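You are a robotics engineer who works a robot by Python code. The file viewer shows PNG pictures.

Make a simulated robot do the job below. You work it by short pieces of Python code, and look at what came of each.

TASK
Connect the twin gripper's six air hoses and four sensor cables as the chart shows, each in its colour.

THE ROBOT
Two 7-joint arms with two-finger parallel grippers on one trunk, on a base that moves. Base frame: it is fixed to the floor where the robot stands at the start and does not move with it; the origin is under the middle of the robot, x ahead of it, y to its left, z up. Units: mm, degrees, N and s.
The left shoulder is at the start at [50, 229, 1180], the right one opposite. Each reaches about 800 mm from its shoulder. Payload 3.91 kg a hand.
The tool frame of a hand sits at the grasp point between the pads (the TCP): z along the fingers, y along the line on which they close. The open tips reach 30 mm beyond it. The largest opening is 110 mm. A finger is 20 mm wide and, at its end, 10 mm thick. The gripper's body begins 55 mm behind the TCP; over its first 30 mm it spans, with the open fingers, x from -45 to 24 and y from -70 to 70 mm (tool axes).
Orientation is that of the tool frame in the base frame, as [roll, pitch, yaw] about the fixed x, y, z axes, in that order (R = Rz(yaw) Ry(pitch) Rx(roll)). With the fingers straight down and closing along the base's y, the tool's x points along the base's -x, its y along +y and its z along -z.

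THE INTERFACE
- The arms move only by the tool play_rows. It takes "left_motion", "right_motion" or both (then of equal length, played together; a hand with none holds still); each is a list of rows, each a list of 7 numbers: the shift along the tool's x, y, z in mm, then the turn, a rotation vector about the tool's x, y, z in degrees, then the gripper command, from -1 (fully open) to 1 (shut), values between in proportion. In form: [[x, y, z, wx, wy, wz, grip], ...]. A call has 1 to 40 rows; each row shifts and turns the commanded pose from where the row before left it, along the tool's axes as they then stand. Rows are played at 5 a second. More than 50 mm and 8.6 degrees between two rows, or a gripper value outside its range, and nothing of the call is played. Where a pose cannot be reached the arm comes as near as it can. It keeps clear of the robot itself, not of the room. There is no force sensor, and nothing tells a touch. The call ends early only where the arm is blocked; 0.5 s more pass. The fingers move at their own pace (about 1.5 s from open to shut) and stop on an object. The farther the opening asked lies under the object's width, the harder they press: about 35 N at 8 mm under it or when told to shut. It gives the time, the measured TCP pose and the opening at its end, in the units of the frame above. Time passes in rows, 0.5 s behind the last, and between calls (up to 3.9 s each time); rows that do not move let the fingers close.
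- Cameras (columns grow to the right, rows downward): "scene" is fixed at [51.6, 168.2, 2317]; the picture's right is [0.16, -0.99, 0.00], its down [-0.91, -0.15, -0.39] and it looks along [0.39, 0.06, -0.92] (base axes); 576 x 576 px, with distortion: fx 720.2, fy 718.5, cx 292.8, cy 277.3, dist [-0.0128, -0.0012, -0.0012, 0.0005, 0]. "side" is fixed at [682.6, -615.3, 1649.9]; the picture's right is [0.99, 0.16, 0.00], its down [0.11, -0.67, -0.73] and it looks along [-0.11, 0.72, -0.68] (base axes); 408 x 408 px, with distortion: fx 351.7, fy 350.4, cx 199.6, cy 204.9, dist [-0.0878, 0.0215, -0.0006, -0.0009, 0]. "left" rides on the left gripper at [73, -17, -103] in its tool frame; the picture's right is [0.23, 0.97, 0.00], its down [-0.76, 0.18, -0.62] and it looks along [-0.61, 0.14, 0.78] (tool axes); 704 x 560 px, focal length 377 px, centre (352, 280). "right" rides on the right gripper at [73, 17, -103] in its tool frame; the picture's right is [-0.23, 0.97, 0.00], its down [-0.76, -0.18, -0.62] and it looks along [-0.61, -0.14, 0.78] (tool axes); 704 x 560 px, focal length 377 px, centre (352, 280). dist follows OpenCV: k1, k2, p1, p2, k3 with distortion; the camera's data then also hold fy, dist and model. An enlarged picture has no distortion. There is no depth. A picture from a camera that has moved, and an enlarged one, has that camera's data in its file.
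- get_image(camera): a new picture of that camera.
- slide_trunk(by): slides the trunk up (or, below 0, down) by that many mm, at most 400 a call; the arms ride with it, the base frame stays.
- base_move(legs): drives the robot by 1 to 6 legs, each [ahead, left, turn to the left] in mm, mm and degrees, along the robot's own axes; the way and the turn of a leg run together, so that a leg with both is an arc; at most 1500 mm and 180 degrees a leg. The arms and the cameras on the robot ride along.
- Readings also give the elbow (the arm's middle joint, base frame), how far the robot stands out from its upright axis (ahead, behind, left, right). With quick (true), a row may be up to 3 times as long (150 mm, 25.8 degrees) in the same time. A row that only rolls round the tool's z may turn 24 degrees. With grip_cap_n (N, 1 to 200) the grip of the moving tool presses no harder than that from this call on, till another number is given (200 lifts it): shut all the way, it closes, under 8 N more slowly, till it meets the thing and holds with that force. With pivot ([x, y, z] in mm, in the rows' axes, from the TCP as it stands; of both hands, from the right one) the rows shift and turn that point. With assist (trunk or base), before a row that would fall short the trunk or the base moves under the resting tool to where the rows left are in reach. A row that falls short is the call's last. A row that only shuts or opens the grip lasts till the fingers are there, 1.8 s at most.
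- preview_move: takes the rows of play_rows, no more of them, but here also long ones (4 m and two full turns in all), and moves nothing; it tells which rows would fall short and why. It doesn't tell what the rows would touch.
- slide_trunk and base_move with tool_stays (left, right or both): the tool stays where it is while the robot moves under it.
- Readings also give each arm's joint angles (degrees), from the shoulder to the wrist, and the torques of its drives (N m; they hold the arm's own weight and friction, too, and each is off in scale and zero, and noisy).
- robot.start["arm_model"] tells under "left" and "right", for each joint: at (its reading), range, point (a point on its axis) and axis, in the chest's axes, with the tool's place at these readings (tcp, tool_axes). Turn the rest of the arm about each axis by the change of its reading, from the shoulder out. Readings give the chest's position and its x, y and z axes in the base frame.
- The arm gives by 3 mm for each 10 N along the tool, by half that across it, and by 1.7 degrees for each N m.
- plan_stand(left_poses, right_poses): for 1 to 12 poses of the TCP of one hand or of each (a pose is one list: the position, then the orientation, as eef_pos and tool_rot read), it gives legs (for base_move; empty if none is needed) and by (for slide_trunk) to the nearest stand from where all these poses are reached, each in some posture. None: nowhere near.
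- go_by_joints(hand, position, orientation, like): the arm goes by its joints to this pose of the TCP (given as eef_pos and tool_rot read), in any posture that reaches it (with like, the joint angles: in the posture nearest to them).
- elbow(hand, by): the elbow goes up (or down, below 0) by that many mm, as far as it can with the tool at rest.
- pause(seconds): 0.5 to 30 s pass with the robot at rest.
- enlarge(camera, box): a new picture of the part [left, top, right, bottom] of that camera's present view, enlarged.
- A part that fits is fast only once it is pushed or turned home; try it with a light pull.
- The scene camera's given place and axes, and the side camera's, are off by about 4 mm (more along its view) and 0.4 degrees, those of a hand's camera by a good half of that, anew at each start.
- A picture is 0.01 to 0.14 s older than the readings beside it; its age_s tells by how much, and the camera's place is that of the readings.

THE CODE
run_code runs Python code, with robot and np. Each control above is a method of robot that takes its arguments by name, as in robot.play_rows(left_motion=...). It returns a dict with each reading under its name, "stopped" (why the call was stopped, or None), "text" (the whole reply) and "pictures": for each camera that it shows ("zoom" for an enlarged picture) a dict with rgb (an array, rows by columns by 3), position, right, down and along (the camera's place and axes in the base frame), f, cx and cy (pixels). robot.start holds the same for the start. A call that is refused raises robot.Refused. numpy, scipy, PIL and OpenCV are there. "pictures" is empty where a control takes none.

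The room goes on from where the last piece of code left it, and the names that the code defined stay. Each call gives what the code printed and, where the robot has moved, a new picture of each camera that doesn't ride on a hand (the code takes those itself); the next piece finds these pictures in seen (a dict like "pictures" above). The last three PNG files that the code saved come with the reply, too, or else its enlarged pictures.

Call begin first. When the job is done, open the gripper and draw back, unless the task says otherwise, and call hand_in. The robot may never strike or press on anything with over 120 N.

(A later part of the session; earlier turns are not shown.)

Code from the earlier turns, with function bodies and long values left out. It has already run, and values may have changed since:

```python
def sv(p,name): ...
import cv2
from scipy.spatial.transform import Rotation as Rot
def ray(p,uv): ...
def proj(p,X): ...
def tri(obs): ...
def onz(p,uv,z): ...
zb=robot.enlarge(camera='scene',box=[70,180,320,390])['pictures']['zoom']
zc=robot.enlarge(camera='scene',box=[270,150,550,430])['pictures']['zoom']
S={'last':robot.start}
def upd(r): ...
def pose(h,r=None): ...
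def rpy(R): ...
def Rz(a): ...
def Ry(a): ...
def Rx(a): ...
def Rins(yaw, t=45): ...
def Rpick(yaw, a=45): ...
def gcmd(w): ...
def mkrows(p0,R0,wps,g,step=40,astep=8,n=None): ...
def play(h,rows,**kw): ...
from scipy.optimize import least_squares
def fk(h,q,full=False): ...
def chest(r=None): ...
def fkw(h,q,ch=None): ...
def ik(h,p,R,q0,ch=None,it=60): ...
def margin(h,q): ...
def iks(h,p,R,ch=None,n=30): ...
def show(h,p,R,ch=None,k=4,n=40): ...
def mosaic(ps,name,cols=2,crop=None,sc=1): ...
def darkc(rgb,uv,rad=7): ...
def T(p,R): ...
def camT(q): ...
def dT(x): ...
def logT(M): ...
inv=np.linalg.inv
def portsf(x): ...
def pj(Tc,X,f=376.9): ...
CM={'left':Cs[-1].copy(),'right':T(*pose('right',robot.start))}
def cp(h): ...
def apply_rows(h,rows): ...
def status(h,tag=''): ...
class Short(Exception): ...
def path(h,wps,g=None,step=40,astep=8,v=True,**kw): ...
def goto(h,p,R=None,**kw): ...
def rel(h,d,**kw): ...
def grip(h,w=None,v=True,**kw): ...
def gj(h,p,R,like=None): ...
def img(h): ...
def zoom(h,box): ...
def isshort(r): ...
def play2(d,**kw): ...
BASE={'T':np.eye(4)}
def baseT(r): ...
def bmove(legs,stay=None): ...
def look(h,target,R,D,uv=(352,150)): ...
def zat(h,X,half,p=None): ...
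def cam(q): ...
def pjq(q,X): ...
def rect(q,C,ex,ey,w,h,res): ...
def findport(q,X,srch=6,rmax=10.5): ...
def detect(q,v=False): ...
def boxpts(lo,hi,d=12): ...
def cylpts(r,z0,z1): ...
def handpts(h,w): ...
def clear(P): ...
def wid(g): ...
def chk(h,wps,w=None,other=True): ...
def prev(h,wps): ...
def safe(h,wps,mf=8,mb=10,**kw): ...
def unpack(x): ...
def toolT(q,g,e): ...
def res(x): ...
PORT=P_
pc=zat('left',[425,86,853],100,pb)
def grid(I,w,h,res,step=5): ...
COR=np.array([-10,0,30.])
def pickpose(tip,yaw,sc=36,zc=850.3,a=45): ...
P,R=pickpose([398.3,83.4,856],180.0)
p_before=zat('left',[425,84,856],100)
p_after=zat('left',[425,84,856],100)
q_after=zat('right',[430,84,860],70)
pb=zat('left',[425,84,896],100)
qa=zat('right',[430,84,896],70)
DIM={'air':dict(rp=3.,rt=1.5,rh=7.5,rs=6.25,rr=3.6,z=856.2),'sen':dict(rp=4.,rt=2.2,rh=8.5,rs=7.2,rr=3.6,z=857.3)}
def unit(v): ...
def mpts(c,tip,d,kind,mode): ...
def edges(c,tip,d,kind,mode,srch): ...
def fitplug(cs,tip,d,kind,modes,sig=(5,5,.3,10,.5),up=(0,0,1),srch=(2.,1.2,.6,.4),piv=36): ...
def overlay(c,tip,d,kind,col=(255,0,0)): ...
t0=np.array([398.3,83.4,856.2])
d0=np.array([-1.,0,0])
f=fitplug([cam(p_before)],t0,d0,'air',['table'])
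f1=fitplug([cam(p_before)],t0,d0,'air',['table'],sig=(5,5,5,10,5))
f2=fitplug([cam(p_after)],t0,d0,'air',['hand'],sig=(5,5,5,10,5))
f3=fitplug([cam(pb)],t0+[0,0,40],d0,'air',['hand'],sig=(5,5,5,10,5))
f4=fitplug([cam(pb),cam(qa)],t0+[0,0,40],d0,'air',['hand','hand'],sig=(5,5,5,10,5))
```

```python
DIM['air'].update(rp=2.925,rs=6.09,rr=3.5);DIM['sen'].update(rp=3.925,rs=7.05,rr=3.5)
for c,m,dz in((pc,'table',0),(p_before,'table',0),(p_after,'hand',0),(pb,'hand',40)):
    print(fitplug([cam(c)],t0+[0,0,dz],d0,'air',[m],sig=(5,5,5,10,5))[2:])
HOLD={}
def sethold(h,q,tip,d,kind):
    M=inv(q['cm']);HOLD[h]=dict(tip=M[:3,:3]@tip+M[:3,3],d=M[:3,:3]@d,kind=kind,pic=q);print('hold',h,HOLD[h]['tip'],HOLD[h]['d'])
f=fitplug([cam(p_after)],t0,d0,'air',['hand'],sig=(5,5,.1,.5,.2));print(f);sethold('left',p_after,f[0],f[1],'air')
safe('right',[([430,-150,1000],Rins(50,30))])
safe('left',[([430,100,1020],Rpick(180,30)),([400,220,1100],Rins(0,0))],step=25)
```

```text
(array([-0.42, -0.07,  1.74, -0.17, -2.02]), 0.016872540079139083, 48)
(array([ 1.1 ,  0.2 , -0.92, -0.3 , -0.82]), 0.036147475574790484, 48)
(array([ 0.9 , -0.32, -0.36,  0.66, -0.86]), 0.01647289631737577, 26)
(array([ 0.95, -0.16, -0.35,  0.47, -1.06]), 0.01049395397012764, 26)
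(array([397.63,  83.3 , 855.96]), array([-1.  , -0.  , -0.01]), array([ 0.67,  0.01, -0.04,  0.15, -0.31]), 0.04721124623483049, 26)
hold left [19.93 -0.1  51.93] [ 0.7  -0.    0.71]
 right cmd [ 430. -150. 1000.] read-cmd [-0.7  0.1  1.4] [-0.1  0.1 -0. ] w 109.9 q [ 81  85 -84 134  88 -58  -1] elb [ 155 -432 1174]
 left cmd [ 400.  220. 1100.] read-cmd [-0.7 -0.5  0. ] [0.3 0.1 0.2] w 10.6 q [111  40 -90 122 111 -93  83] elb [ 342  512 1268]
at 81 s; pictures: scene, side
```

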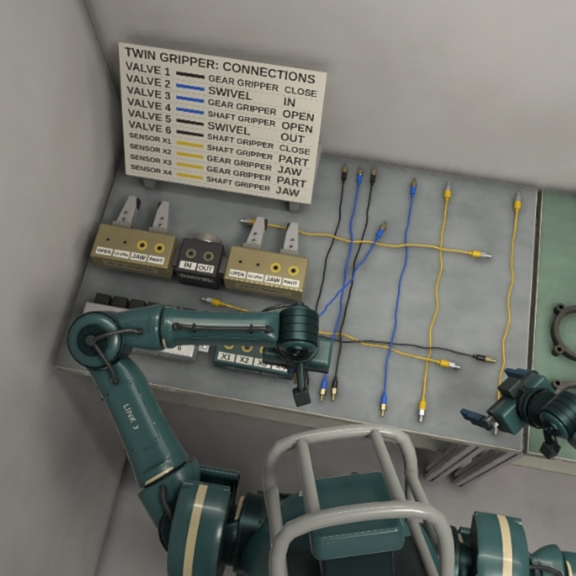

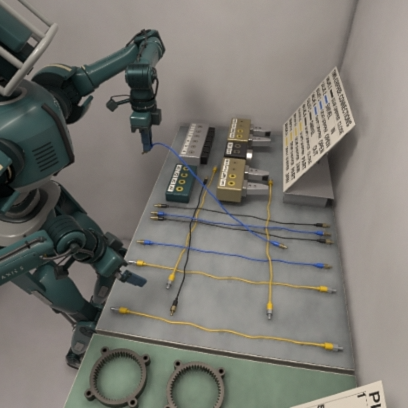

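```python
za=zoom('scene',[335,190,431,286]);zb_=zoom('side',[130,120,310,300]);mosaic([za,zb_],'a.png')
```

```text
at 82 s; pictures: a.png
```

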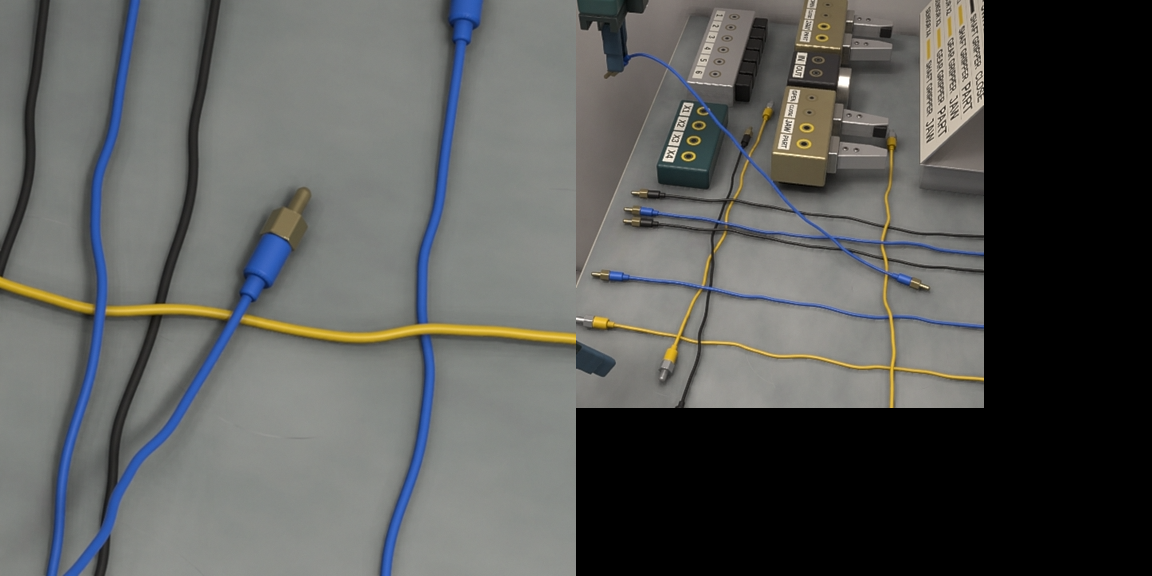

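```python
safe('right',[([400,-300,1080],Rins(20,30))])
def bto(x,y,psi,stay=None):
    Tb=BASE['T'];M=inv(Tb)@T([x,y,0],Rz(psi));a=np.degrees(np.arctan2(M[1,0],M[0,0]))
    # a leg with way and turn is an arc: undo the arc's bend
    th=np.radians(a)
    V=np.eye(2) if abs(th)<1e-4 else np.array([[np.sin(th),-(1-np.cos(th))],[1-np.cos(th),np.sin(th)]])/th
    v=np.linalg.solve(V,M[:2,3]);return bmove([[float(v[0]),float(v[1]),float(a)]],stay)
r=bto(80,132,30,'left')
```

```text
right cmd [ 400. -300. 1080.] read-cmd [ 0.3 -1.7  0. ] [ 0.3 -0.1 -0.1] w 109.9 q [ 89 108 -74 130  98 -71   3] elb [  34 -431 1183]
base [80.7, 135.3, 30.1] [80.3, 133.3, 1180.1] out [404.0, 295.0, 295.0, 590.0] []
 left cmd [ 400.  220. 1100.] read-cmd [ 0.3  1.5 -0.7] [0.1 0.1 0.6] w 10.6 q [109   1 -87  98 110 -90  68] elb [ 268  491 1283]
 right cmd [ 575.7  -41.2 1080. ] read-cmd [ 1.8 -1.7  0.3] [ 0.2  0.1 -0.1] w 109.9 q [ 89 108 -75 130  98 -71   3] elb [ 321 -338 1184]
at 88 s; pictures: scene, side
```

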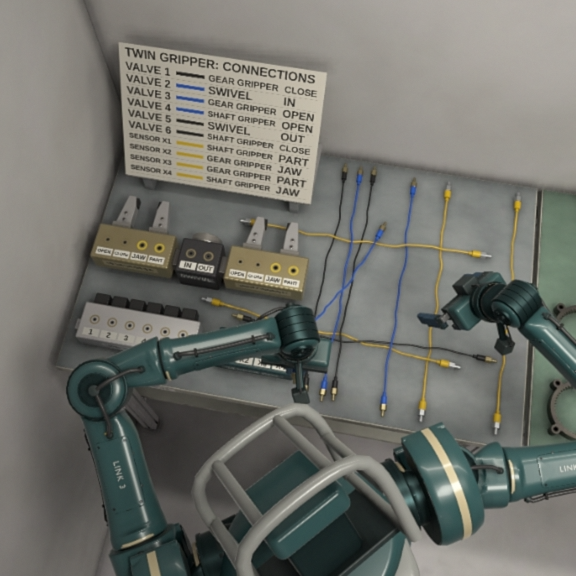

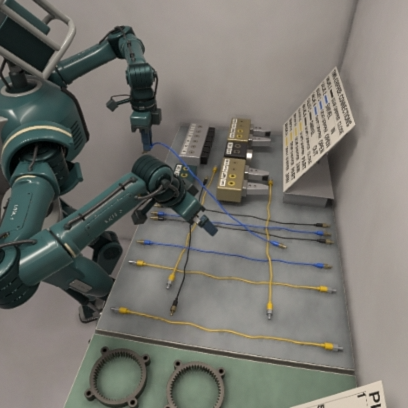

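```python
def ya(R):
    "yaw and lean of a pose in the Rpick family"
    y=R[:,1];yaw=np.degrees(np.arctan2(y[0],-y[1]));d=np.array([np.cos(np.radians(yaw)),np.sin(np.radians(yaw)),0])
    return yaw,np.degrees(np.arctan2(R[:,2]@d,-R[2,2]))
assert np.allclose(ya(Rpick(-20,30)),(-20,30))
def sweep(h,P,yaw,a,n=4,turn=None,start=None):
    p0,R0=start or cp(h);y0,a0=ya(R0);dy=(yaw-y0+180)%360-180
    if turn and dy*turn<0: dy+=360*np.sign(turn)
    return [(p0+(np.array(P,float)-p0)*t,Rpick(y0+dy*t,a0+(a-a0)*t)) for t in np.arange(1,n+1)/n]
safe('left',[([390,270,1000],Rins(0,-20))],step=25)
za=zoom('scene',[335,190,431,286])
SOFF=np.zeros(3)
a_=onz(za,(305,188),856);b_=onz(za,(250,293),856);print(a_,b_,np.degrees(np.arctan2(*(a_-b_)[1::-1])))
print(ya(cp('right')[1]))
w=sweep('right',[770,40,1020],-20,45);print(prev('right',w))
sv(za,'a.png')
```

```text
left cmd [ 390.  270. 1000.] read-cmd [-0.8  0.5 -0.4] [ 0.3 -0.2  0.5] w 10.6 q [ 96   4 -96  92 112 -95  58] elb [ 278  510 1208]
[842.27  80.41 856.  ] [794.54  96.05 856.  ] -18.148280689401332
(np.float64(-129.71366576406223), np.float64(-29.999999999999964))
every row is in reach
at 90 s; pictures: scene, side, a.png
```

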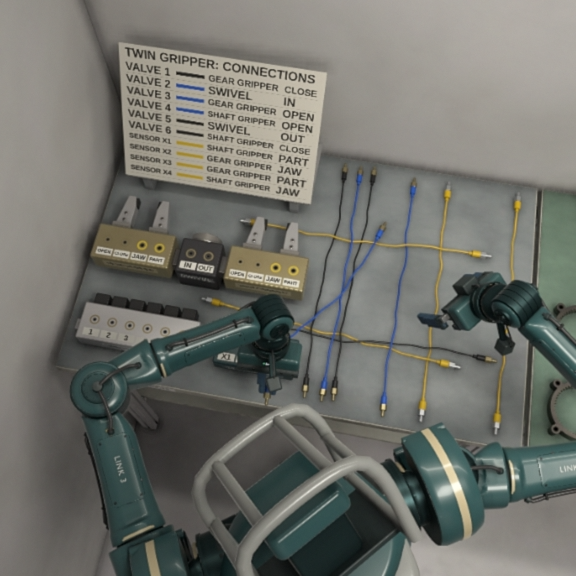

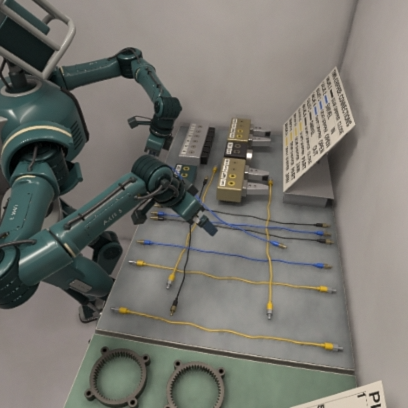

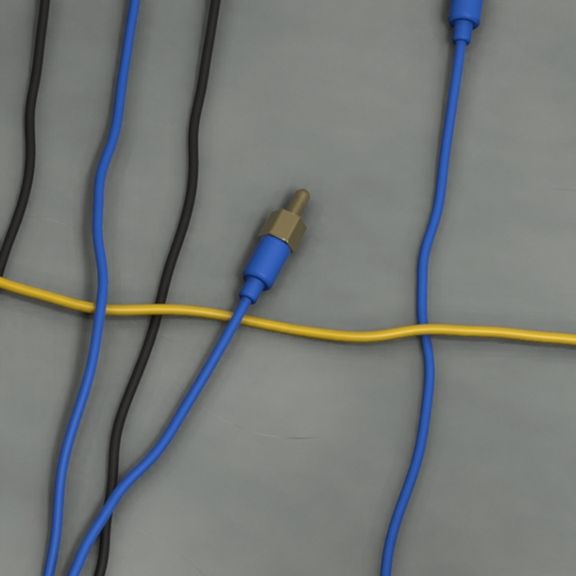

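```python
ob=[]
for k,X in PORT.items():
    Y,c_=findport(zb,X,srch=8)
    if c_<0.25: ob.append((X,pjq(zb,Y)[0]))
zbT=camT(zb)
def withT(q,Tc):
    o=dict(q);o.update(position=Tc[:3,3],right=Tc[:3,0],down=Tc[:3,1],along=Tc[:3,2]);o.pop('_f',None);return o
ob2=[(np.array([398.2,83.4,856.2]),zc,(190.5,531.5)),(np.array([390.1,-37.7,857.5]),zc,(309,558))]
def rs(x):
    Tc=zbT@dT(x);return np.r_[np.concatenate([pjq(withT(zb,Tc),X)[0]-u for X,u in ob]+[(pjq(withT(q,Tc),X)[0]-u)*.5 for X,q,u in ob2])/.4,x/[3,3,5,.3,.3,.3]]
o=least_squares(rs,np.zeros(6),loss='soft_l1');SCT=zbT@dT(o.x);print(len(ob),o.x,np.std(o.fun[:-6])*.4)
def szoom(box): return withT(zoom('scene',box),SCT)
za=withT(za,SCT);a_=onz(za,(305,189),856);b_=onz(za,(250,293),856);print(a_,b_)
f=fitplug([za],a_,a_-b_,'air',['table'],srch=(2.5,1.5,1));print(f)
def yawof(d): return float(np.degrees(np.arctan2(d[1],d[0])))
P,R=pickpose(f[0],yawof(f[1]))
safe('right',sweep('right',P+[-20,-30,130],yawof(f[1]),45)+[(P+[0,0,30],R)],g=gcmd(40))
def fitview(h,tip,d,kind,mode='table',half=100,**kw):
    q=zat(h,tip-d*24,half,cam(img(h)));f=fitplug([cam(q)],tip,d,kind,[mode],**kw)
    print('fit',np.round(f[0],1),'yaw',round(yawof(f[1]),1),'x',f[2],'res',round(f[3],3),f[4]);return f,q
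tp=f[0].copy();tp[2]=856.2;dd=unit([*f[1][:2],0])
f,q=fitview('right',tp,dd,'air',sig=(5,5,.05,10,.1),srch=(3,2,1.2,.6,.4))
sv({'rgb':overlay(cam(q),*f[:2],'air')},'a.png')
```

```text
18 [-1.47  0.1   1.12 -0.14 -0.03 -0.07] 0.24662277285528134
[836.88  82.46 856.  ] [789.7   98.05 856.  ]
(array([836.09,  82.39, 855.41]), array([ 0.95, -0.32, -0.02]), array([-0.72, -0.16, -0.05, -0.24, -0.86]), 0.059838620861820103, 48)
 right cmd [788.5  98.3 908.6] read-cmd [ 1.7 -1.5  1.9] [ 0.4  0.3 -0.5] w 39.8 q [ 78  48 -97  84  37 -76 -80] elb [ 534 -119 1132]
fit [835.5  83.7 856.2] yaw -18.3 x [-1.02  0.95 -0.    0.18 -0.07] res 0.054 48
at 95 s; pictures: scene, side, a.png
```

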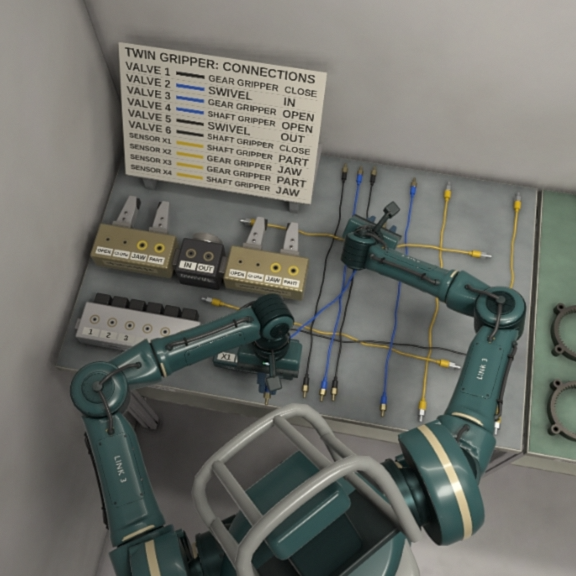

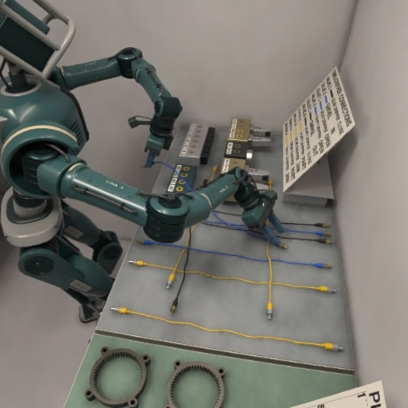

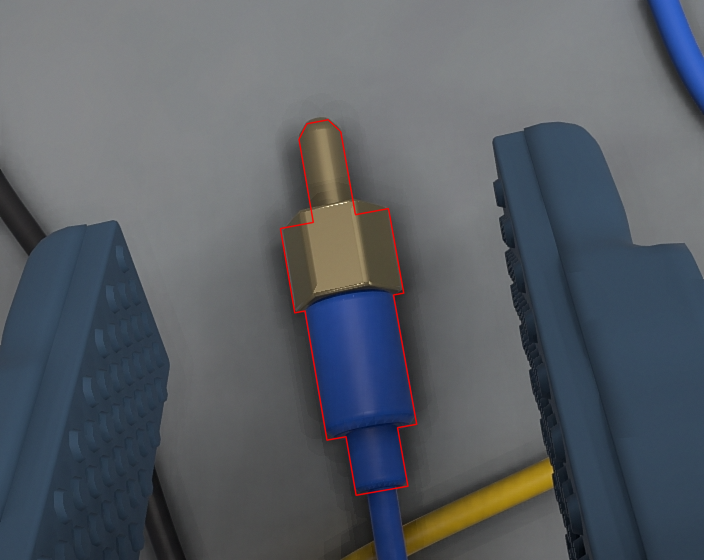

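```python
def grasp(h,tip,d,kind,w=24,dz=0,a=45,sc=36):
    P,R=pickpose(tip,yawof(d),sc,850.3+dz,a)
    safe(h,[(P+[0,0,16],R)],g=gcmd(w),mf=0,mb=3,step=15)
    f,q=fitview(h,tip,d,kind,sig=(5,5,.05,10,.1),srch=(2,1.2,.6,.4))
    print(' free fit',fitplug([cam(q)],f[0],f[1],kind,['table'],sig=(5,5,5,10,.1))[2])
    if np.linalg.norm(f[0]-tip)>3 or f[3]>.12: sv({'rgb':overlay(cam(q),*f[:2],kind)},'a.png');raise Short('fit')
    P,R=pickpose(f[0],yawof(f[1]),sc,850.3+dz,a)
    path(h,[(P+[0,0,12],R),(P,R)],step=6)
    f,q0=fitview(h,f[0],f[1],kind,sig=(5,5,.05,10,.1))
    print(' free fit',fitplug([cam(q0)],f[0],f[1],kind,['table'],sig=(5,5,5,10,.1))[2])
    grip(h)
    f2,q=fitview(h,f[0],f[1],kind,'hand',sig=(5,5,.05,.5,.1))
    print(' free fit',fitplug([cam(q)],f2[0],f2[1],kind,['hand'],sig=(5,5,5,10,5))[2])
    sethold(h,q,f2[0],f2[1],kind)
    return overlay(cam(q),*f2[:2],kind)
I=grasp('right',f[0],f[1],'air');sv({'rgb':I},'a.png')
```

```text
right cmd [787.9  99.5 894.6] read-cmd [ 1.3 -1.5  0.6] [-0.1  0.2 -0.2] w 23.7 q [ 77  47 -98  82  36 -74 -80] elb [ 534 -114 1127]
fit [835.1  83.8 856.1] yaw -18.5 x [-0.4   0.03 -0.   -0.13 -0.09] res 0.078 48
 free fit [ 0.33  0.08 -0.77  0.01 -0.08]
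 right cmd [787.5  99.7 878.6] read-cmd [ 1.3 -1.5  0.7] [-0.1  0.2 -0.2] w 23.7 q [ 75  46 -98  81  35 -73 -79] elb [ 534 -109 1120]
fit [835.7  84.1 856. ] yaw -18.4 x [ 0.54  0.43 -0.01  0.05 -0.09] res 0.041 48
 free fit [ 0.38  0.1  -0.86  0.01 -0.04]
right width 10.6
fit [835.7  83.9 856. ] yaw -18.3 x [-0.02 -0.25 -0.01  0.14 -0.09] res 0.021 26
 free fit [ 0.17  0.04 -0.17  0.05 -0.64]
hold right [19.82 -0.3  51.82] [ 0.7  -0.    0.71]
at 97 s; pictures: scene, side, a.png
```

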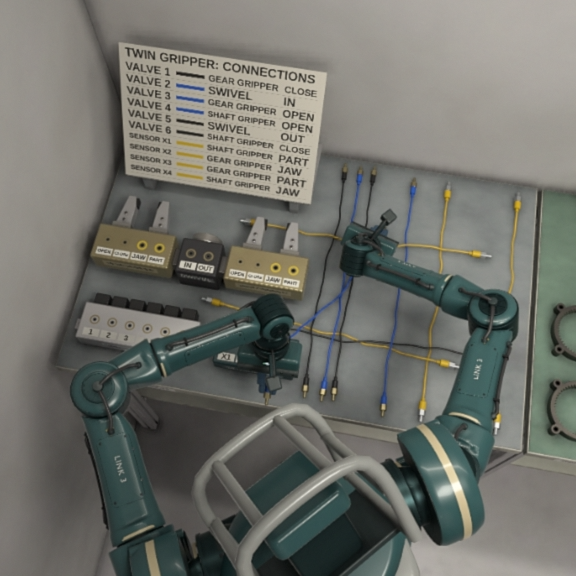

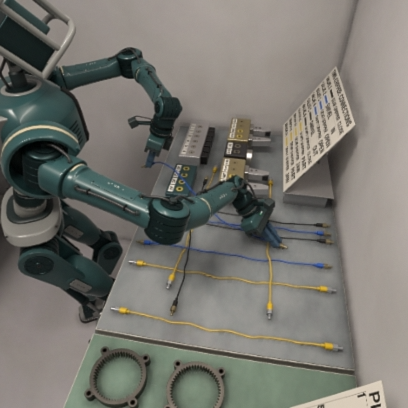

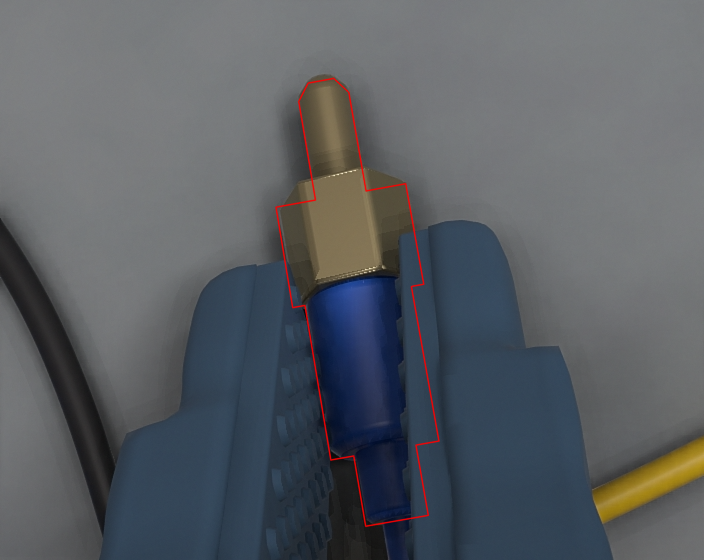

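```python
def tipw(h,M=None):
    M=CM[h] if M is None else M;H=HOLD[h];return M[:3,:3]@H['tip']+M[:3,3],M[:3,:3]@H['d']
def span():
    (a,da),(b,db)=tipw('left'),tipw('right');return round(float(np.linalg.norm(a-52*da-b+52*db)))
def inspose(h,X,yaw,up):
    "tool pose with the pin upright and its tip 'up' mm above the point X"
    H=HOLD[h];R=Rins(yaw,45);d=R@H['d'];ax=np.cross(d,[0,0,-1.]);R=Rot.from_rotvec(ax).as_matrix()@R
    return np.array(X,float)+[0,0,up]-R@H['tip'],R
P,R=cp('right')
safe('right',[(P+[-8,3,40],R)]+sweep('right',[680,130,1080],-60,0,start=(P+[-8,3,40],R)),mf=0,step=25);print(span())
safe('left',[([400,300,1080],Rins(0,0)),([470,470,1090],Rins(25,35))],step=25);print(span())
safe('right',sweep('right',[560,300,1110],-110,-45),step=25);print(span())
P,R=inspose('left',PORT['GO'],30,45);print(P)
safe('left',[(P+[-20,-20,30],R),(P,R)],step=25);print(span())
p=img('left');sv(p,'a.png')
```

```text
right cmd [ 680.  130. 1080.] read-cmd [ 2.6 -1.3  1.2] [ 0.2  0.2 -0.4] w 10.6 q [  89   49  -72   83   87 -107  -56] elb [ 539 -120 1181]
311
 left cmd [ 470.  470. 1090.] read-cmd [-2.1  1.3 -1.6] [0.3 0.4 0.7] w 10.6 q [108  35 -98 112  70 -77  76] elb [ 147  625 1254]
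382
 right cmd [ 560.  300. 1110.] read-cmd [ 1.9 -1.7  1.8] [ 0.6  0.1 -0. ] w 10.6 q [ 80  46 -64 116  70 -69  29] elb [ 540 -110 1147]
178
[ 638.94  658.3  1026.43]
 left cmd [ 638.9  658.3 1026.4] read-cmd [-3.2  3.2  1.3] [0.2 0.3 0.5] w 10.6 q [  92   20 -100   52   67  -49   44] elb [ 223  580 1189]
370
at 109 s; pictures: scene, side, a.png
```

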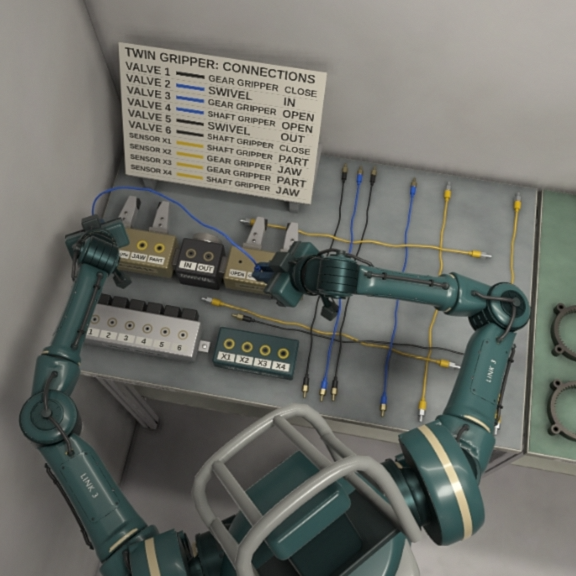

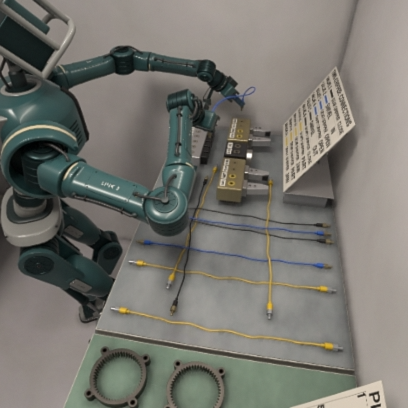

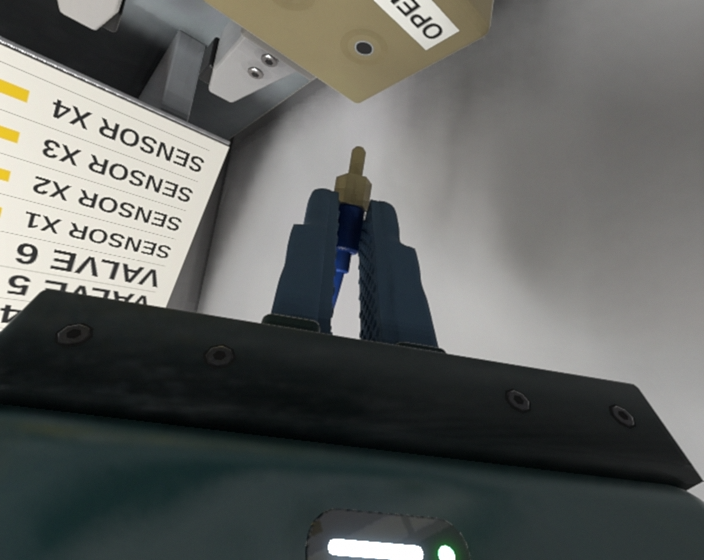

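```python
PAIRS={'left':[],'right':[]}
def status(h,tag='',log=True):
    r=S['last'];p1,R1=pose(h);p,R=cp(h)
    e=p1-p;a=np.degrees(Rot.from_matrix(R1@R.T).as_rotvec())
    if log and (not PAIRS[h] or np.linalg.norm(PAIRS[h][-1][0][:3,3]-p)>15): PAIRS[h].append((CM[h].copy(),T(p1,R1)))
    if VERB[0]: print(tag,h,np.round(p,1),'err',np.round(e,1),np.round(a,1),'w',r[h+'_width'],'q',*np.round(r[h+'_joint angles']).astype(int),'elb',*np.round(r[h+'_elbow']).astype(int))
VERB=[True]
def applyW(h,W):
    CM[h]=W@CM[h];PAIRS[h]=[(W@a,b) for a,b in PAIRS[h]]
def resync(h,n=10):
    prs=PAIRS[h][-n:];c=CM[h][:3,3].copy()
    def W(x): return T(c,np.eye(3))@dT(x)@T(-c,np.eye(3))
    def rs(x):
        r=[]
        for a,b in prs:
            M=W(x)@a;r+=list((b[:3,3]-M[:3,3])/1.)+list(np.degrees(Rot.from_matrix(b[:3,:3]@M[:3,:3].T).as_rotvec())/.2)
        return np.r_[r,x/[3,3,2,.3,.3,.6]]
    x=least_squares(rs,np.zeros(6),loss='soft_l1').x;applyW(h,W(x));print('resync',h,len(prs),x)
applyW('left',T([640,660,1020],np.eye(3))@dT(np.array([-2.9,2.6,0,.2,.2,.55]))@T([-640,-660,-1020],np.eye(3)))
applyW('right',T([600,250,1100],np.eye(3))@dT(np.array([1.8,-1.5,1.0,.25,.15,-.15]))@T([-600,-250,-1100],np.eye(3)))
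def portobs(h,key,half=175):
    "enlarged picture round a port; centres of the free ports in it"
    c=cam(img(h));uv=pjq(c,PORT[key])[0]
    q=zoom(h,[np.clip(uv[0],half,704-half)-half,0,np.clip(uv[0],half,704-half)+half,2*half*560/704]);c=cam(q);o={}
    for k,X in PORT.items():
        if k in FULL or np.linalg.norm(X-PORT[key])>130 or (X-c['position'])@c['along']<30: continue
        u=pjq(c,X+np.array([[9,0,0],[-9,0,0],[0,9,0],[0,-9,0]]))
        if u.min()<0 or u[:,0].max()>704 or u[:,1].max()>560: continue
        Y,s_=findport(c,X,srch=5,rmax=7.5)
        if s_<.25:o[k]=pjq(c,Y)[0]
    q['det']=o;return q
FULL=set()
def vfix(h,qs,sig=(1.5,1.5,.8)):
    "shift of the tracked pose that brings the seen ports onto their places"
    def rs(x):
        r=[]
        for i,q in enumerate(qs):
            c=cam(q);e=x[3+3*i:6+3*i]
            for k,u in q['det'].items(): r+=list((pjq(c,PORT[k]-x[:3]-e)[0]-u)/(.35*q['f']/754))
        return np.r_[r,x[:3]/sig,x[3:]/.3]
    o=least_squares(rs,np.zeros(3+3*len(qs)),loss='soft_l1');x=o.x[:3]+o.x[-3:]
    cov=np.linalg.inv(o.jac.T@o.jac);J=np.zeros((3,len(o.x)));J[:,:3]=np.eye(3);J[:,-3:]+=np.eye(3)
    print('vfix',[list(q['det']) for q in qs],x,'sd',np.sqrt(np.diag(J@cov@J.T)),'cost',round(o.cost,1))
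    W=T(x,np.eye(3));applyW(h,W)
    for q in qs:q['cm']=W@q['cm']
    return x
def checkhold(h,half=100,update=True):
    tip,d=tipw(h);up=cp(h)[1]@unit([1,0,-1]);k=HOLD[h]['kind']
    q=zat(h,tip-d*20,half,cam(img(h)))
    f=fitplug([cam(q)],tip,d,k,['hand'],sig=(5,5,5,10,5),up=up,srch=(1.5,.8,.5,.4))
    f2=fitplug([cam(q)],tip,d,k,['hand'],sig=(3,3,.05,.5,.1),up=up,srch=(1.5,.8,.5,.4))
    print('hold check free',f[2],round(f[3],3),'tied',f2[2],round(f2[3],3))
    if update and np.abs(f2[2][:2]).max()<1.: 
        M=inv(q['cm']);HOLD[h]['tip']=M[:3,:3]@f2[0]+M[:3,3];HOLD[h]['d']=M[:3,:3]@f2[1]
    return q,f2
q0,_=checkhold('left')
goto('left',*inspose('left',PORT['GO'],30,30));q1=portobs('left','GO')
goto('left',*inspose('left',PORT['GO'],30,12),step=10);q2=portobs('left','GO')
vfix('left',[q1,q2])
goto('left',*inspose('left',PORT['GO'],30,4),step=10)
def aimpic(h,key,half=70):
    q=zat(h,PORT[key]+[0,0,12],half,cam(img(h)));c=cam(q);I=overlay(c,*tipw(h),HOLD[h]['kind'])
    U=pjq(c,PORT[key]+np.array([[np.cos(t),np.sin(t),0] for t in np.linspace(0,6.28,24)])*(3.5 if HOLD[h]['kind']=='air' else 4.5))-.5
    cv2.polylines(I,[np.round(U*16).astype(np.int32)],True,(0,255,0),1,cv2.LINE_AA,4);return I
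I=aimpic('left','GO')
mosaic([q2,I],'a.png')
```

```text
hold check free [ 0.37 -0.02 -0.72  0.59  0.07] 0.008 tied [ 0.05  0.3  -0.    0.11 -0.02] 0.024
 left [ 638.8  658.5 1011.5] err [-1.8  0.3  0.8] [ 0.  -0.1  0.1] w 10.6 q 91 20 -100 52 66 -47 45 elb 219 579 1182
 left [638.8 658.5 993.5] err [-1.1 -0.  -0.8] [ 0.1 -0.2  0.1] w 10.6 q 89 19 -100 51 64 -46 46 elb 223 578 1173
vfix [['GO', 'GC'], ['GO', 'GC']] [-1.42  0.12  0.55] sd [0.27 0.14 0.2 ] cost 0.8
 left [638.8 658.5 985.5] err [-0.1 -0.2 -1.1] [ 0.1 -0.2  0.1] w 10.6 q 88 19 -100 50 64 -45 46 elb 224 573 1166
at 111 s; pictures: scene, side, a.png
```

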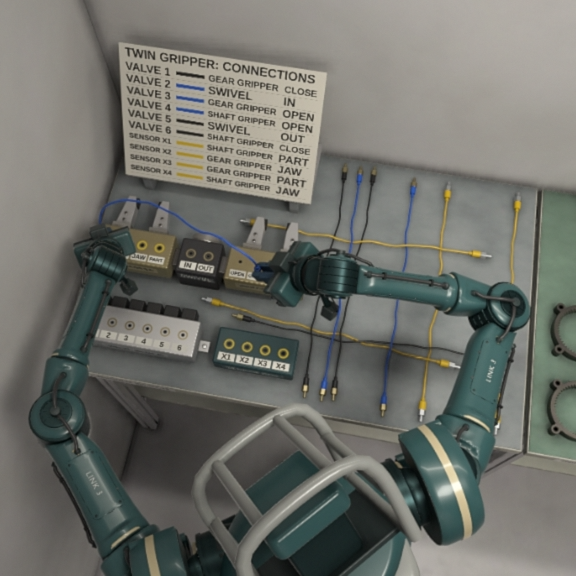

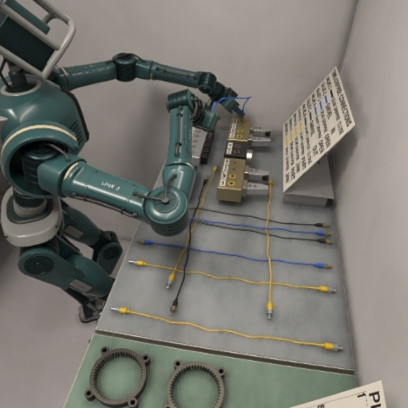

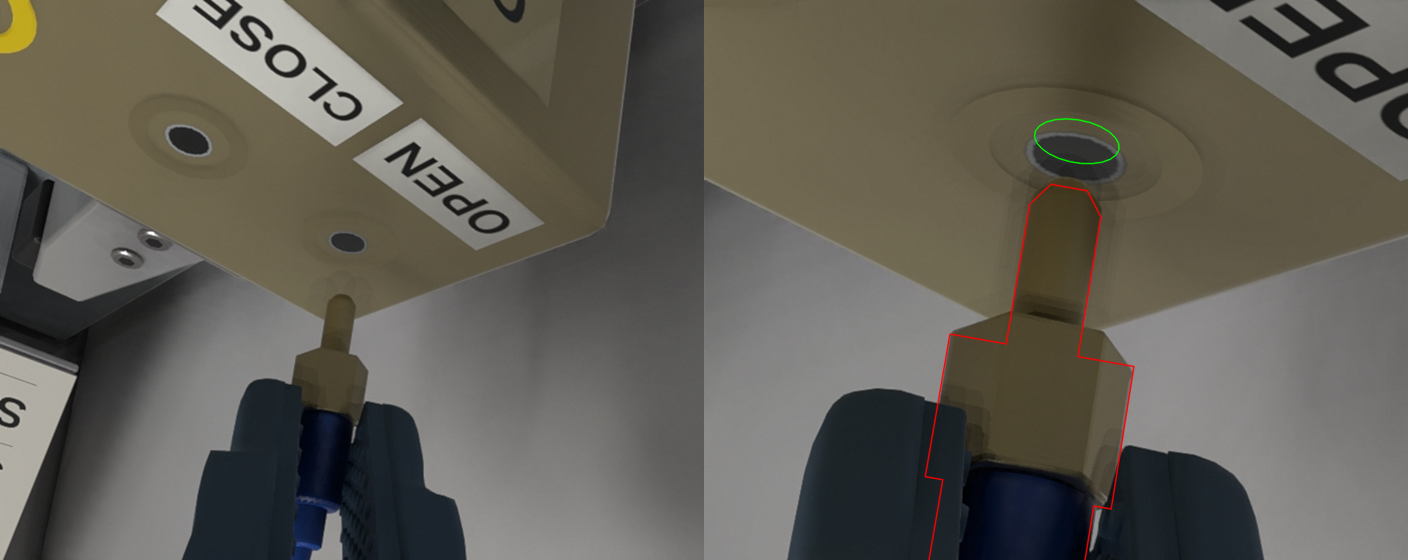

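```python
q3=portobs('left','GO');print(q3['det'])
vfix('left',[q3],sig=(2,2,2))
print(S['last']['chest position'],S['last']['left_joint torques'])
upd(robot.pause(seconds=1));status('left')
q4=portobs('left','GO');vfix('left',[q4],sig=(2,2,2))
print(S['last']['chest position'],S['last']['left_joint torques'])
sv({'rgb':aimpic('left','GO')},'a.png')
```

```text
{'GC': array([189.88, 190.59])}
vfix [['GC']] [-0.47 -0.37 -1.06] sd [1.72 0.71 1.11] cost 0.2
[79.9, 132.6, 1180.6] [18.34, -0.23, 5.23, -1.22, -0.5, 0.54, 0.06]
 left [638.3 658.2 984.4] err [0.5 0.  0.9] [ 0.1 -0.2  0.1] w 10.6 q 88 19 -100 50 64 -45 46 elb 224 573 1166
vfix [['GO', 'GC']] [0.52 0.14 0.33] sd [0.32 0.17 0.21] cost 0.1
[79.8, 132.5, 1180.7] [18.65, 0.2, 5.41, -1.21, -0.4, 0.47, 0.02]
at 112 s; pictures: scene, side, a.png
```

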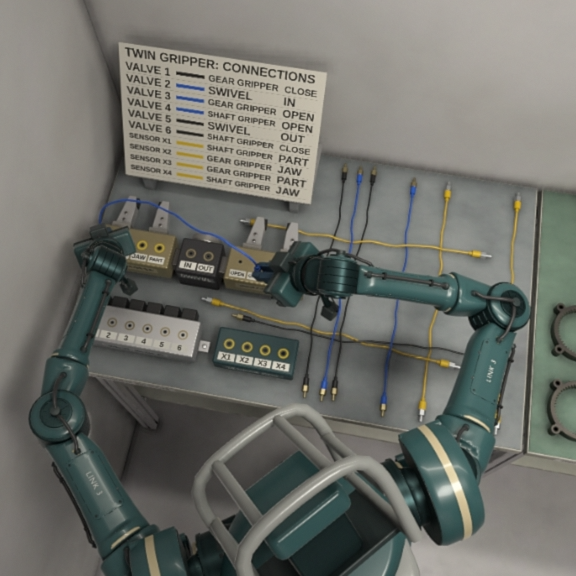

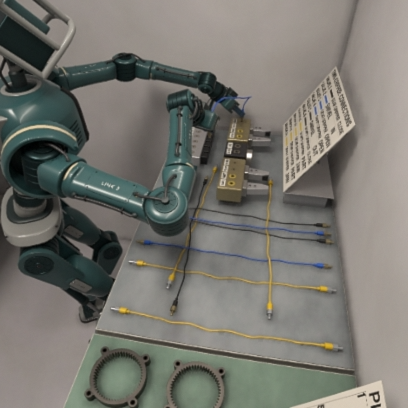

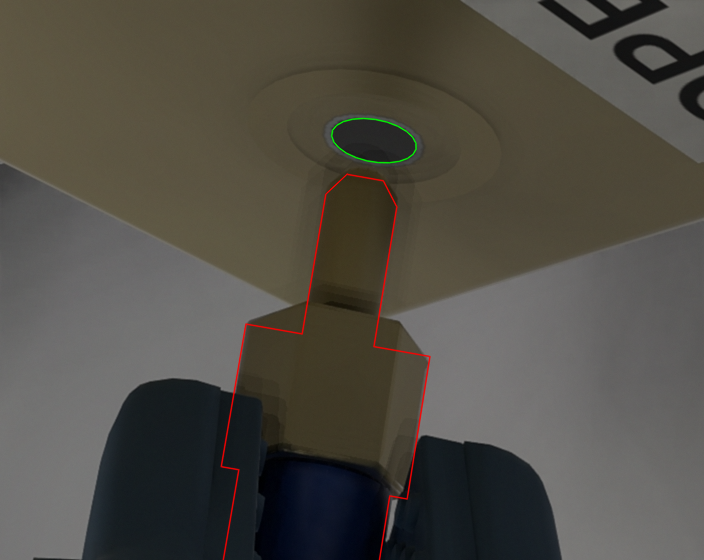

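```python
def tq(h): return np.array(S['last'][h+'_joint torques'],float)
def force(h,t0):
    q=S['last'][h+'_joint angles'];c,C=chest();p,R,pts,ax=fk(h,q,True)
    X=p+R@HOLD[h]['tip'] if h in HOLD else p
    J=(np.cross(ax,X-pts)@C.T)/1000;sg=np.array([.6,.5,.4,.3,.15,.12,.08])
    return -np.linalg.lstsq(J/sg[:,None],(tq(h)-t0)/sg,rcond=None)[0]
def wait(t=0.5): upd(robot.pause(seconds=t))
def lag(h,key):
    q=portobs(h,key);c=cam(q);o=[onz(c,u,PORT[k][2])-PORT[k] for k,u in q['det'].items() if k!=key]
    dz=[]
    for k,u in q['det'].items():
        if k==key: continue
        a=pjq(c,PORT[k])[0];b=pjq(c,PORT[k]-[0,0,1])[0]-a;dz.append((u-a)@b/(b@b))
    return np.round(dz,1),q
VERB[0]=False
key='GO';h='left'
goto(h,*inspose(h,PORT[key],30,2),step=3);wait();t0_=tq(h);ims=[]
for up in(-3,-7,-11,-14):
    goto(h,*inspose(h,PORT[key],30,up),step=1.5);wait()
    F=force(h,t0_);l,q=lag(h,key);print(up,'F',F,'lag',l,'read',pose(h)[0]-cp(h)[0])
    ims.append(aimpic(h,key))
    if F[2]>12: break
mosaic(ims,'a.png',sc=.7)
```

```text
-3 F [0.52 0.87 1.17] lag [0.6] read [ 0.1   1.07 -0.69]
-7 F [-0.62  0.14  4.02] lag [2.7] read [0.4  0.57 2.41]
-11 F [1.   0.81 5.01] lag [3.5] read [ 0.3  -0.13  3.01]
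-14 F [-0.66  0.4   6.93] lag [] read [0.2  0.07 4.71]
at 118 s; pictures: scene, side, a.png
```

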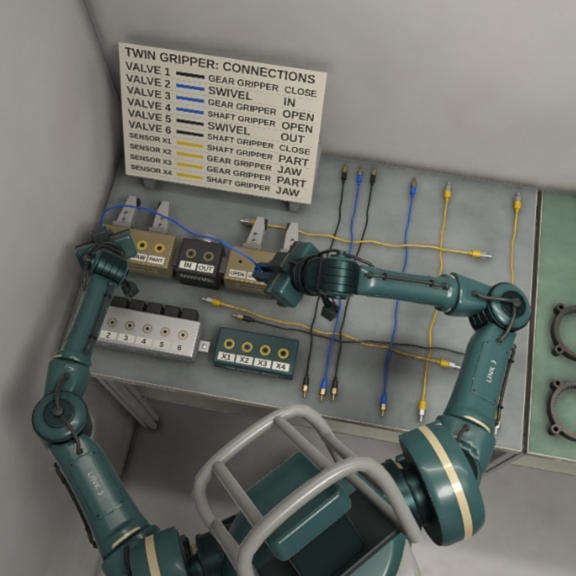

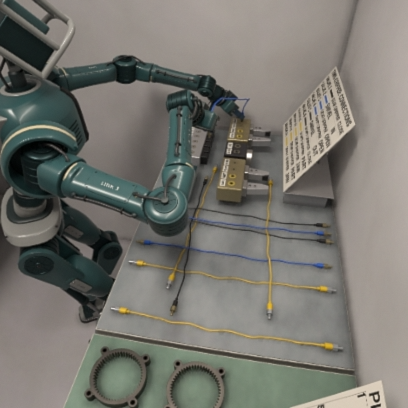

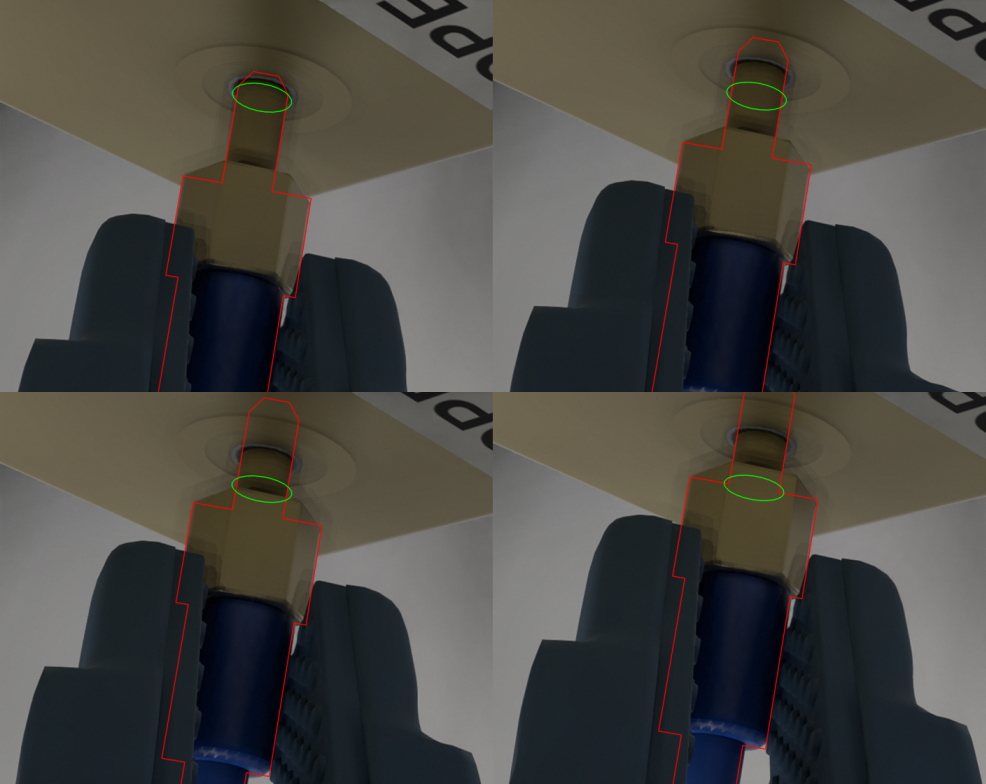

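```python
ims=[]
for up in(-17,-20,-23,-26):
    goto(h,*inspose(h,PORT[key],30,up),step=1.5);wait()
    F=force(h,t0_);e=pose(h)[0]-cp(h)[0];print(up,'F',F,'read',e,'depth',round(-up-e[2],1))
    ims.append(aimpic(h,key))
    if F[2]>22: break
mosaic(ims,'a.png',sc=.7)
```

```text
-17 F [-2.08 -0.6  10.65] read [0.5  0.87 6.71] depth 10.3
-20 F [-3.25 -1.79 13.68] read [0.4  0.97 9.31] depth 10.7
-23 F [-2.22 -0.37 11.36] read [-0.3  -1.03  7.51] depth 15.5
-26 F [-2.23 -0.51 15.92] read [-0.6  -1.23 10.31] depth 15.7
at 124 s; pictures: scene, side, a.png
```

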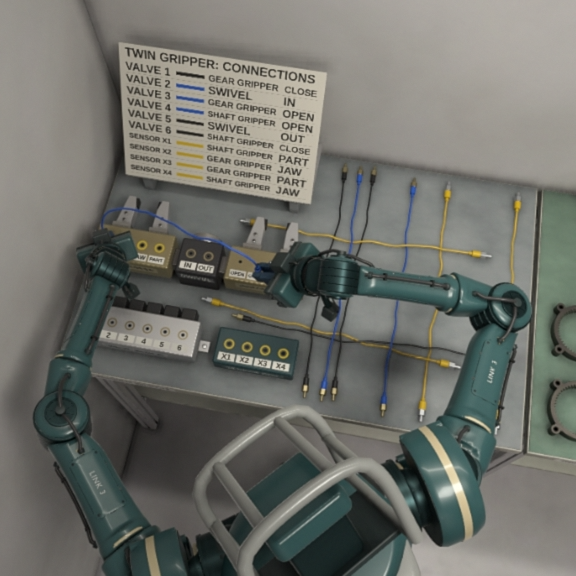

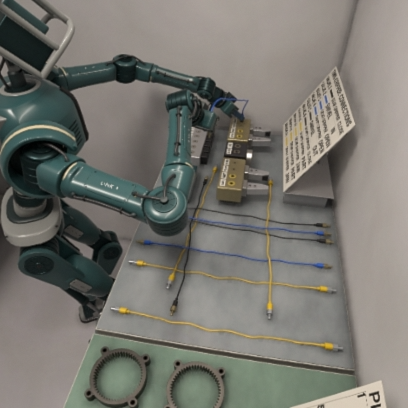

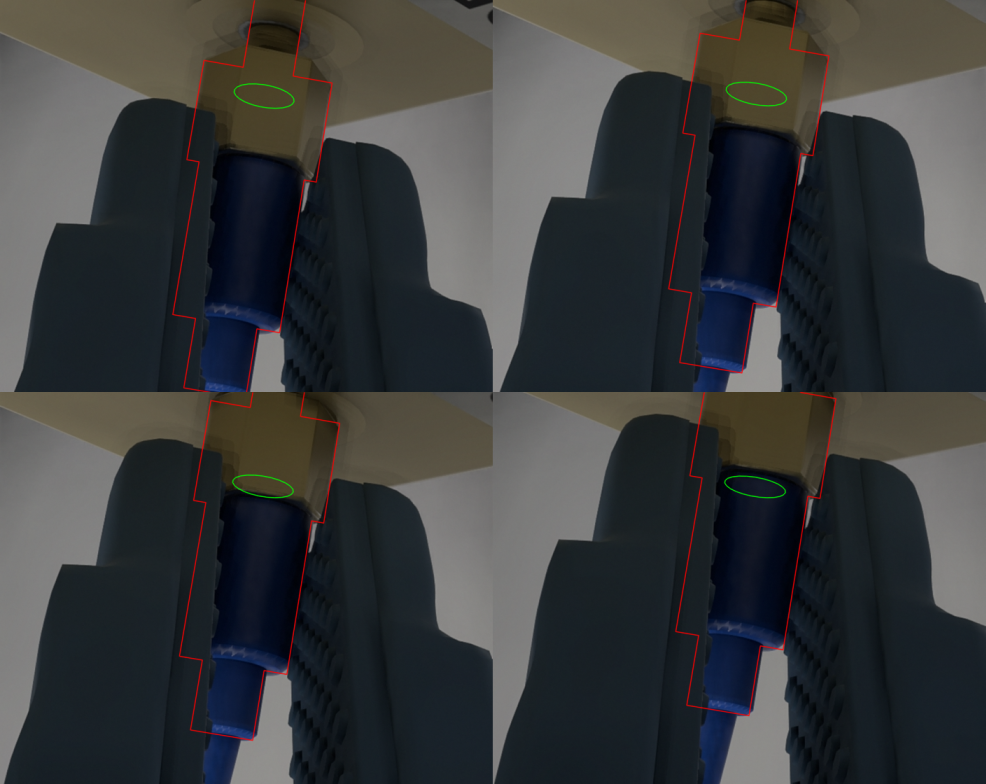

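```python
def seatpic(h,half=75):
    tip,d=tipw(h);return zat(h,tip-d*17,half,cam(img(h)))['rgb']
ims=[]
for up in(-15,-10):
    goto(h,*inspose(h,PORT[key],30,up),step=3);wait()
    F=force(h,t0_);e=pose(h)[0]-cp(h)[0];print(up,'F',F,'read',e,'depth',round(-up-e[2],1))
    ims.append(seatpic(h))
goto(h,*inspose(h,PORT[key],30,-14),step=3)
mosaic(ims,'a.png')
```

```text
-15 F [1.97 0.42 1.38] read [-0.2  -0.73 -0.29] depth 15.3
-10 F [ 3.25  0.95 -5.41] read [-0.2  -0.73 -4.99] depth 15.0
at 127 s; pictures: scene, side, a.png
```

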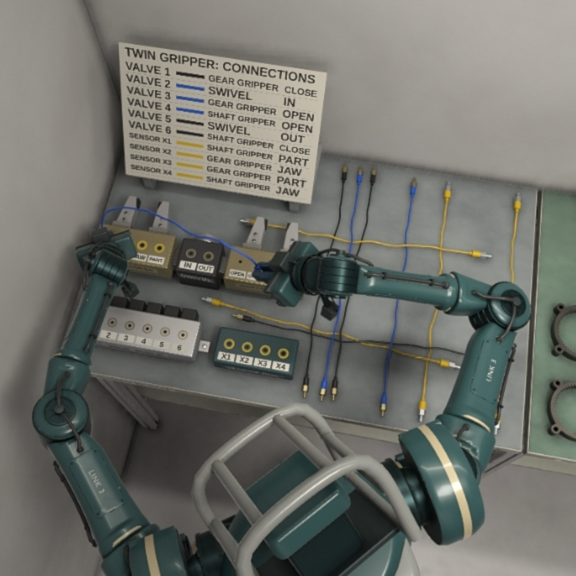

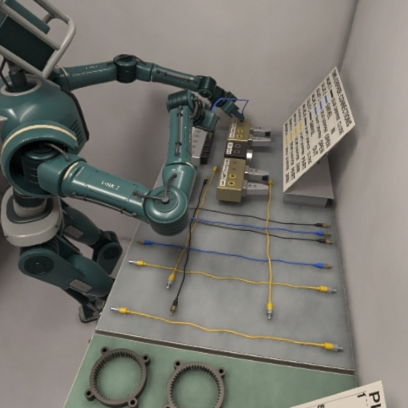

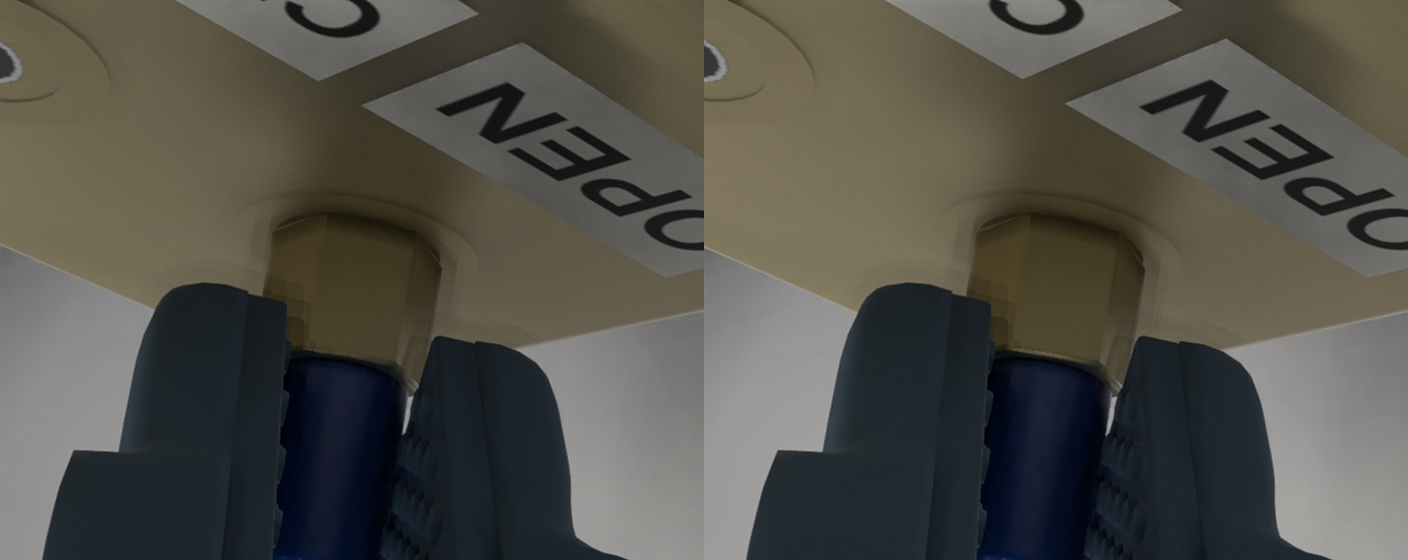

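```python
def release(h,key,w=24,back=55,upz=25):
    grip(h,w,v=False);P,R=cp(h);z=R[:,2].copy();z[2]=0;z=unit(z)
    path(h,[P-z*22+[0,0,4],P-z*back+[0,0,upz]],step=15);FULL.add(key);HOLD.pop(h,None);ANCH[0]=PORT[key]+[0,0,38]
ANCH=[None];VERB[0]=True
release('left','GO')
pz=zat('left',PORT['GO']+[0,0,20],110,cam(img('left')))
safe('left',[([480,600,1100],Rins(30,35)),([290,560,1150],Rins(40,10))])
P,R=inspose('right',PORT['V3'],65,45);print(P)
safe('right',[([500,450,1080],R),(P+[-10,-20,40],R),(P,R)],step=25)
mosaic([pz,img('right')],'a.png')
```

```text
left [591.3 630.8 992.5] err [-1.5  0.1  1.4] [-0.1 -0.3  0.2] w 23.6 q 92 29 -103 73 56 -50 61 elb 185 612 1187
 left [ 290.  560. 1150.] err [-0.8  0.4 -0.6] [ 0.1 -0.1  0. ] w 23.6 q 120 62 -93 117 104 -100 65 elb -1 654 1259
[476.96 564.78 991.2 ]
 right [477.  564.8 991.2] err [-1.  -0.3  0.3] [-0.3  0.1 -0.1] w 10.6 q 76 -5 -81 71 44 -61 46 elb 472 149 1107
at 135 s; pictures: scene, side, a.png
```

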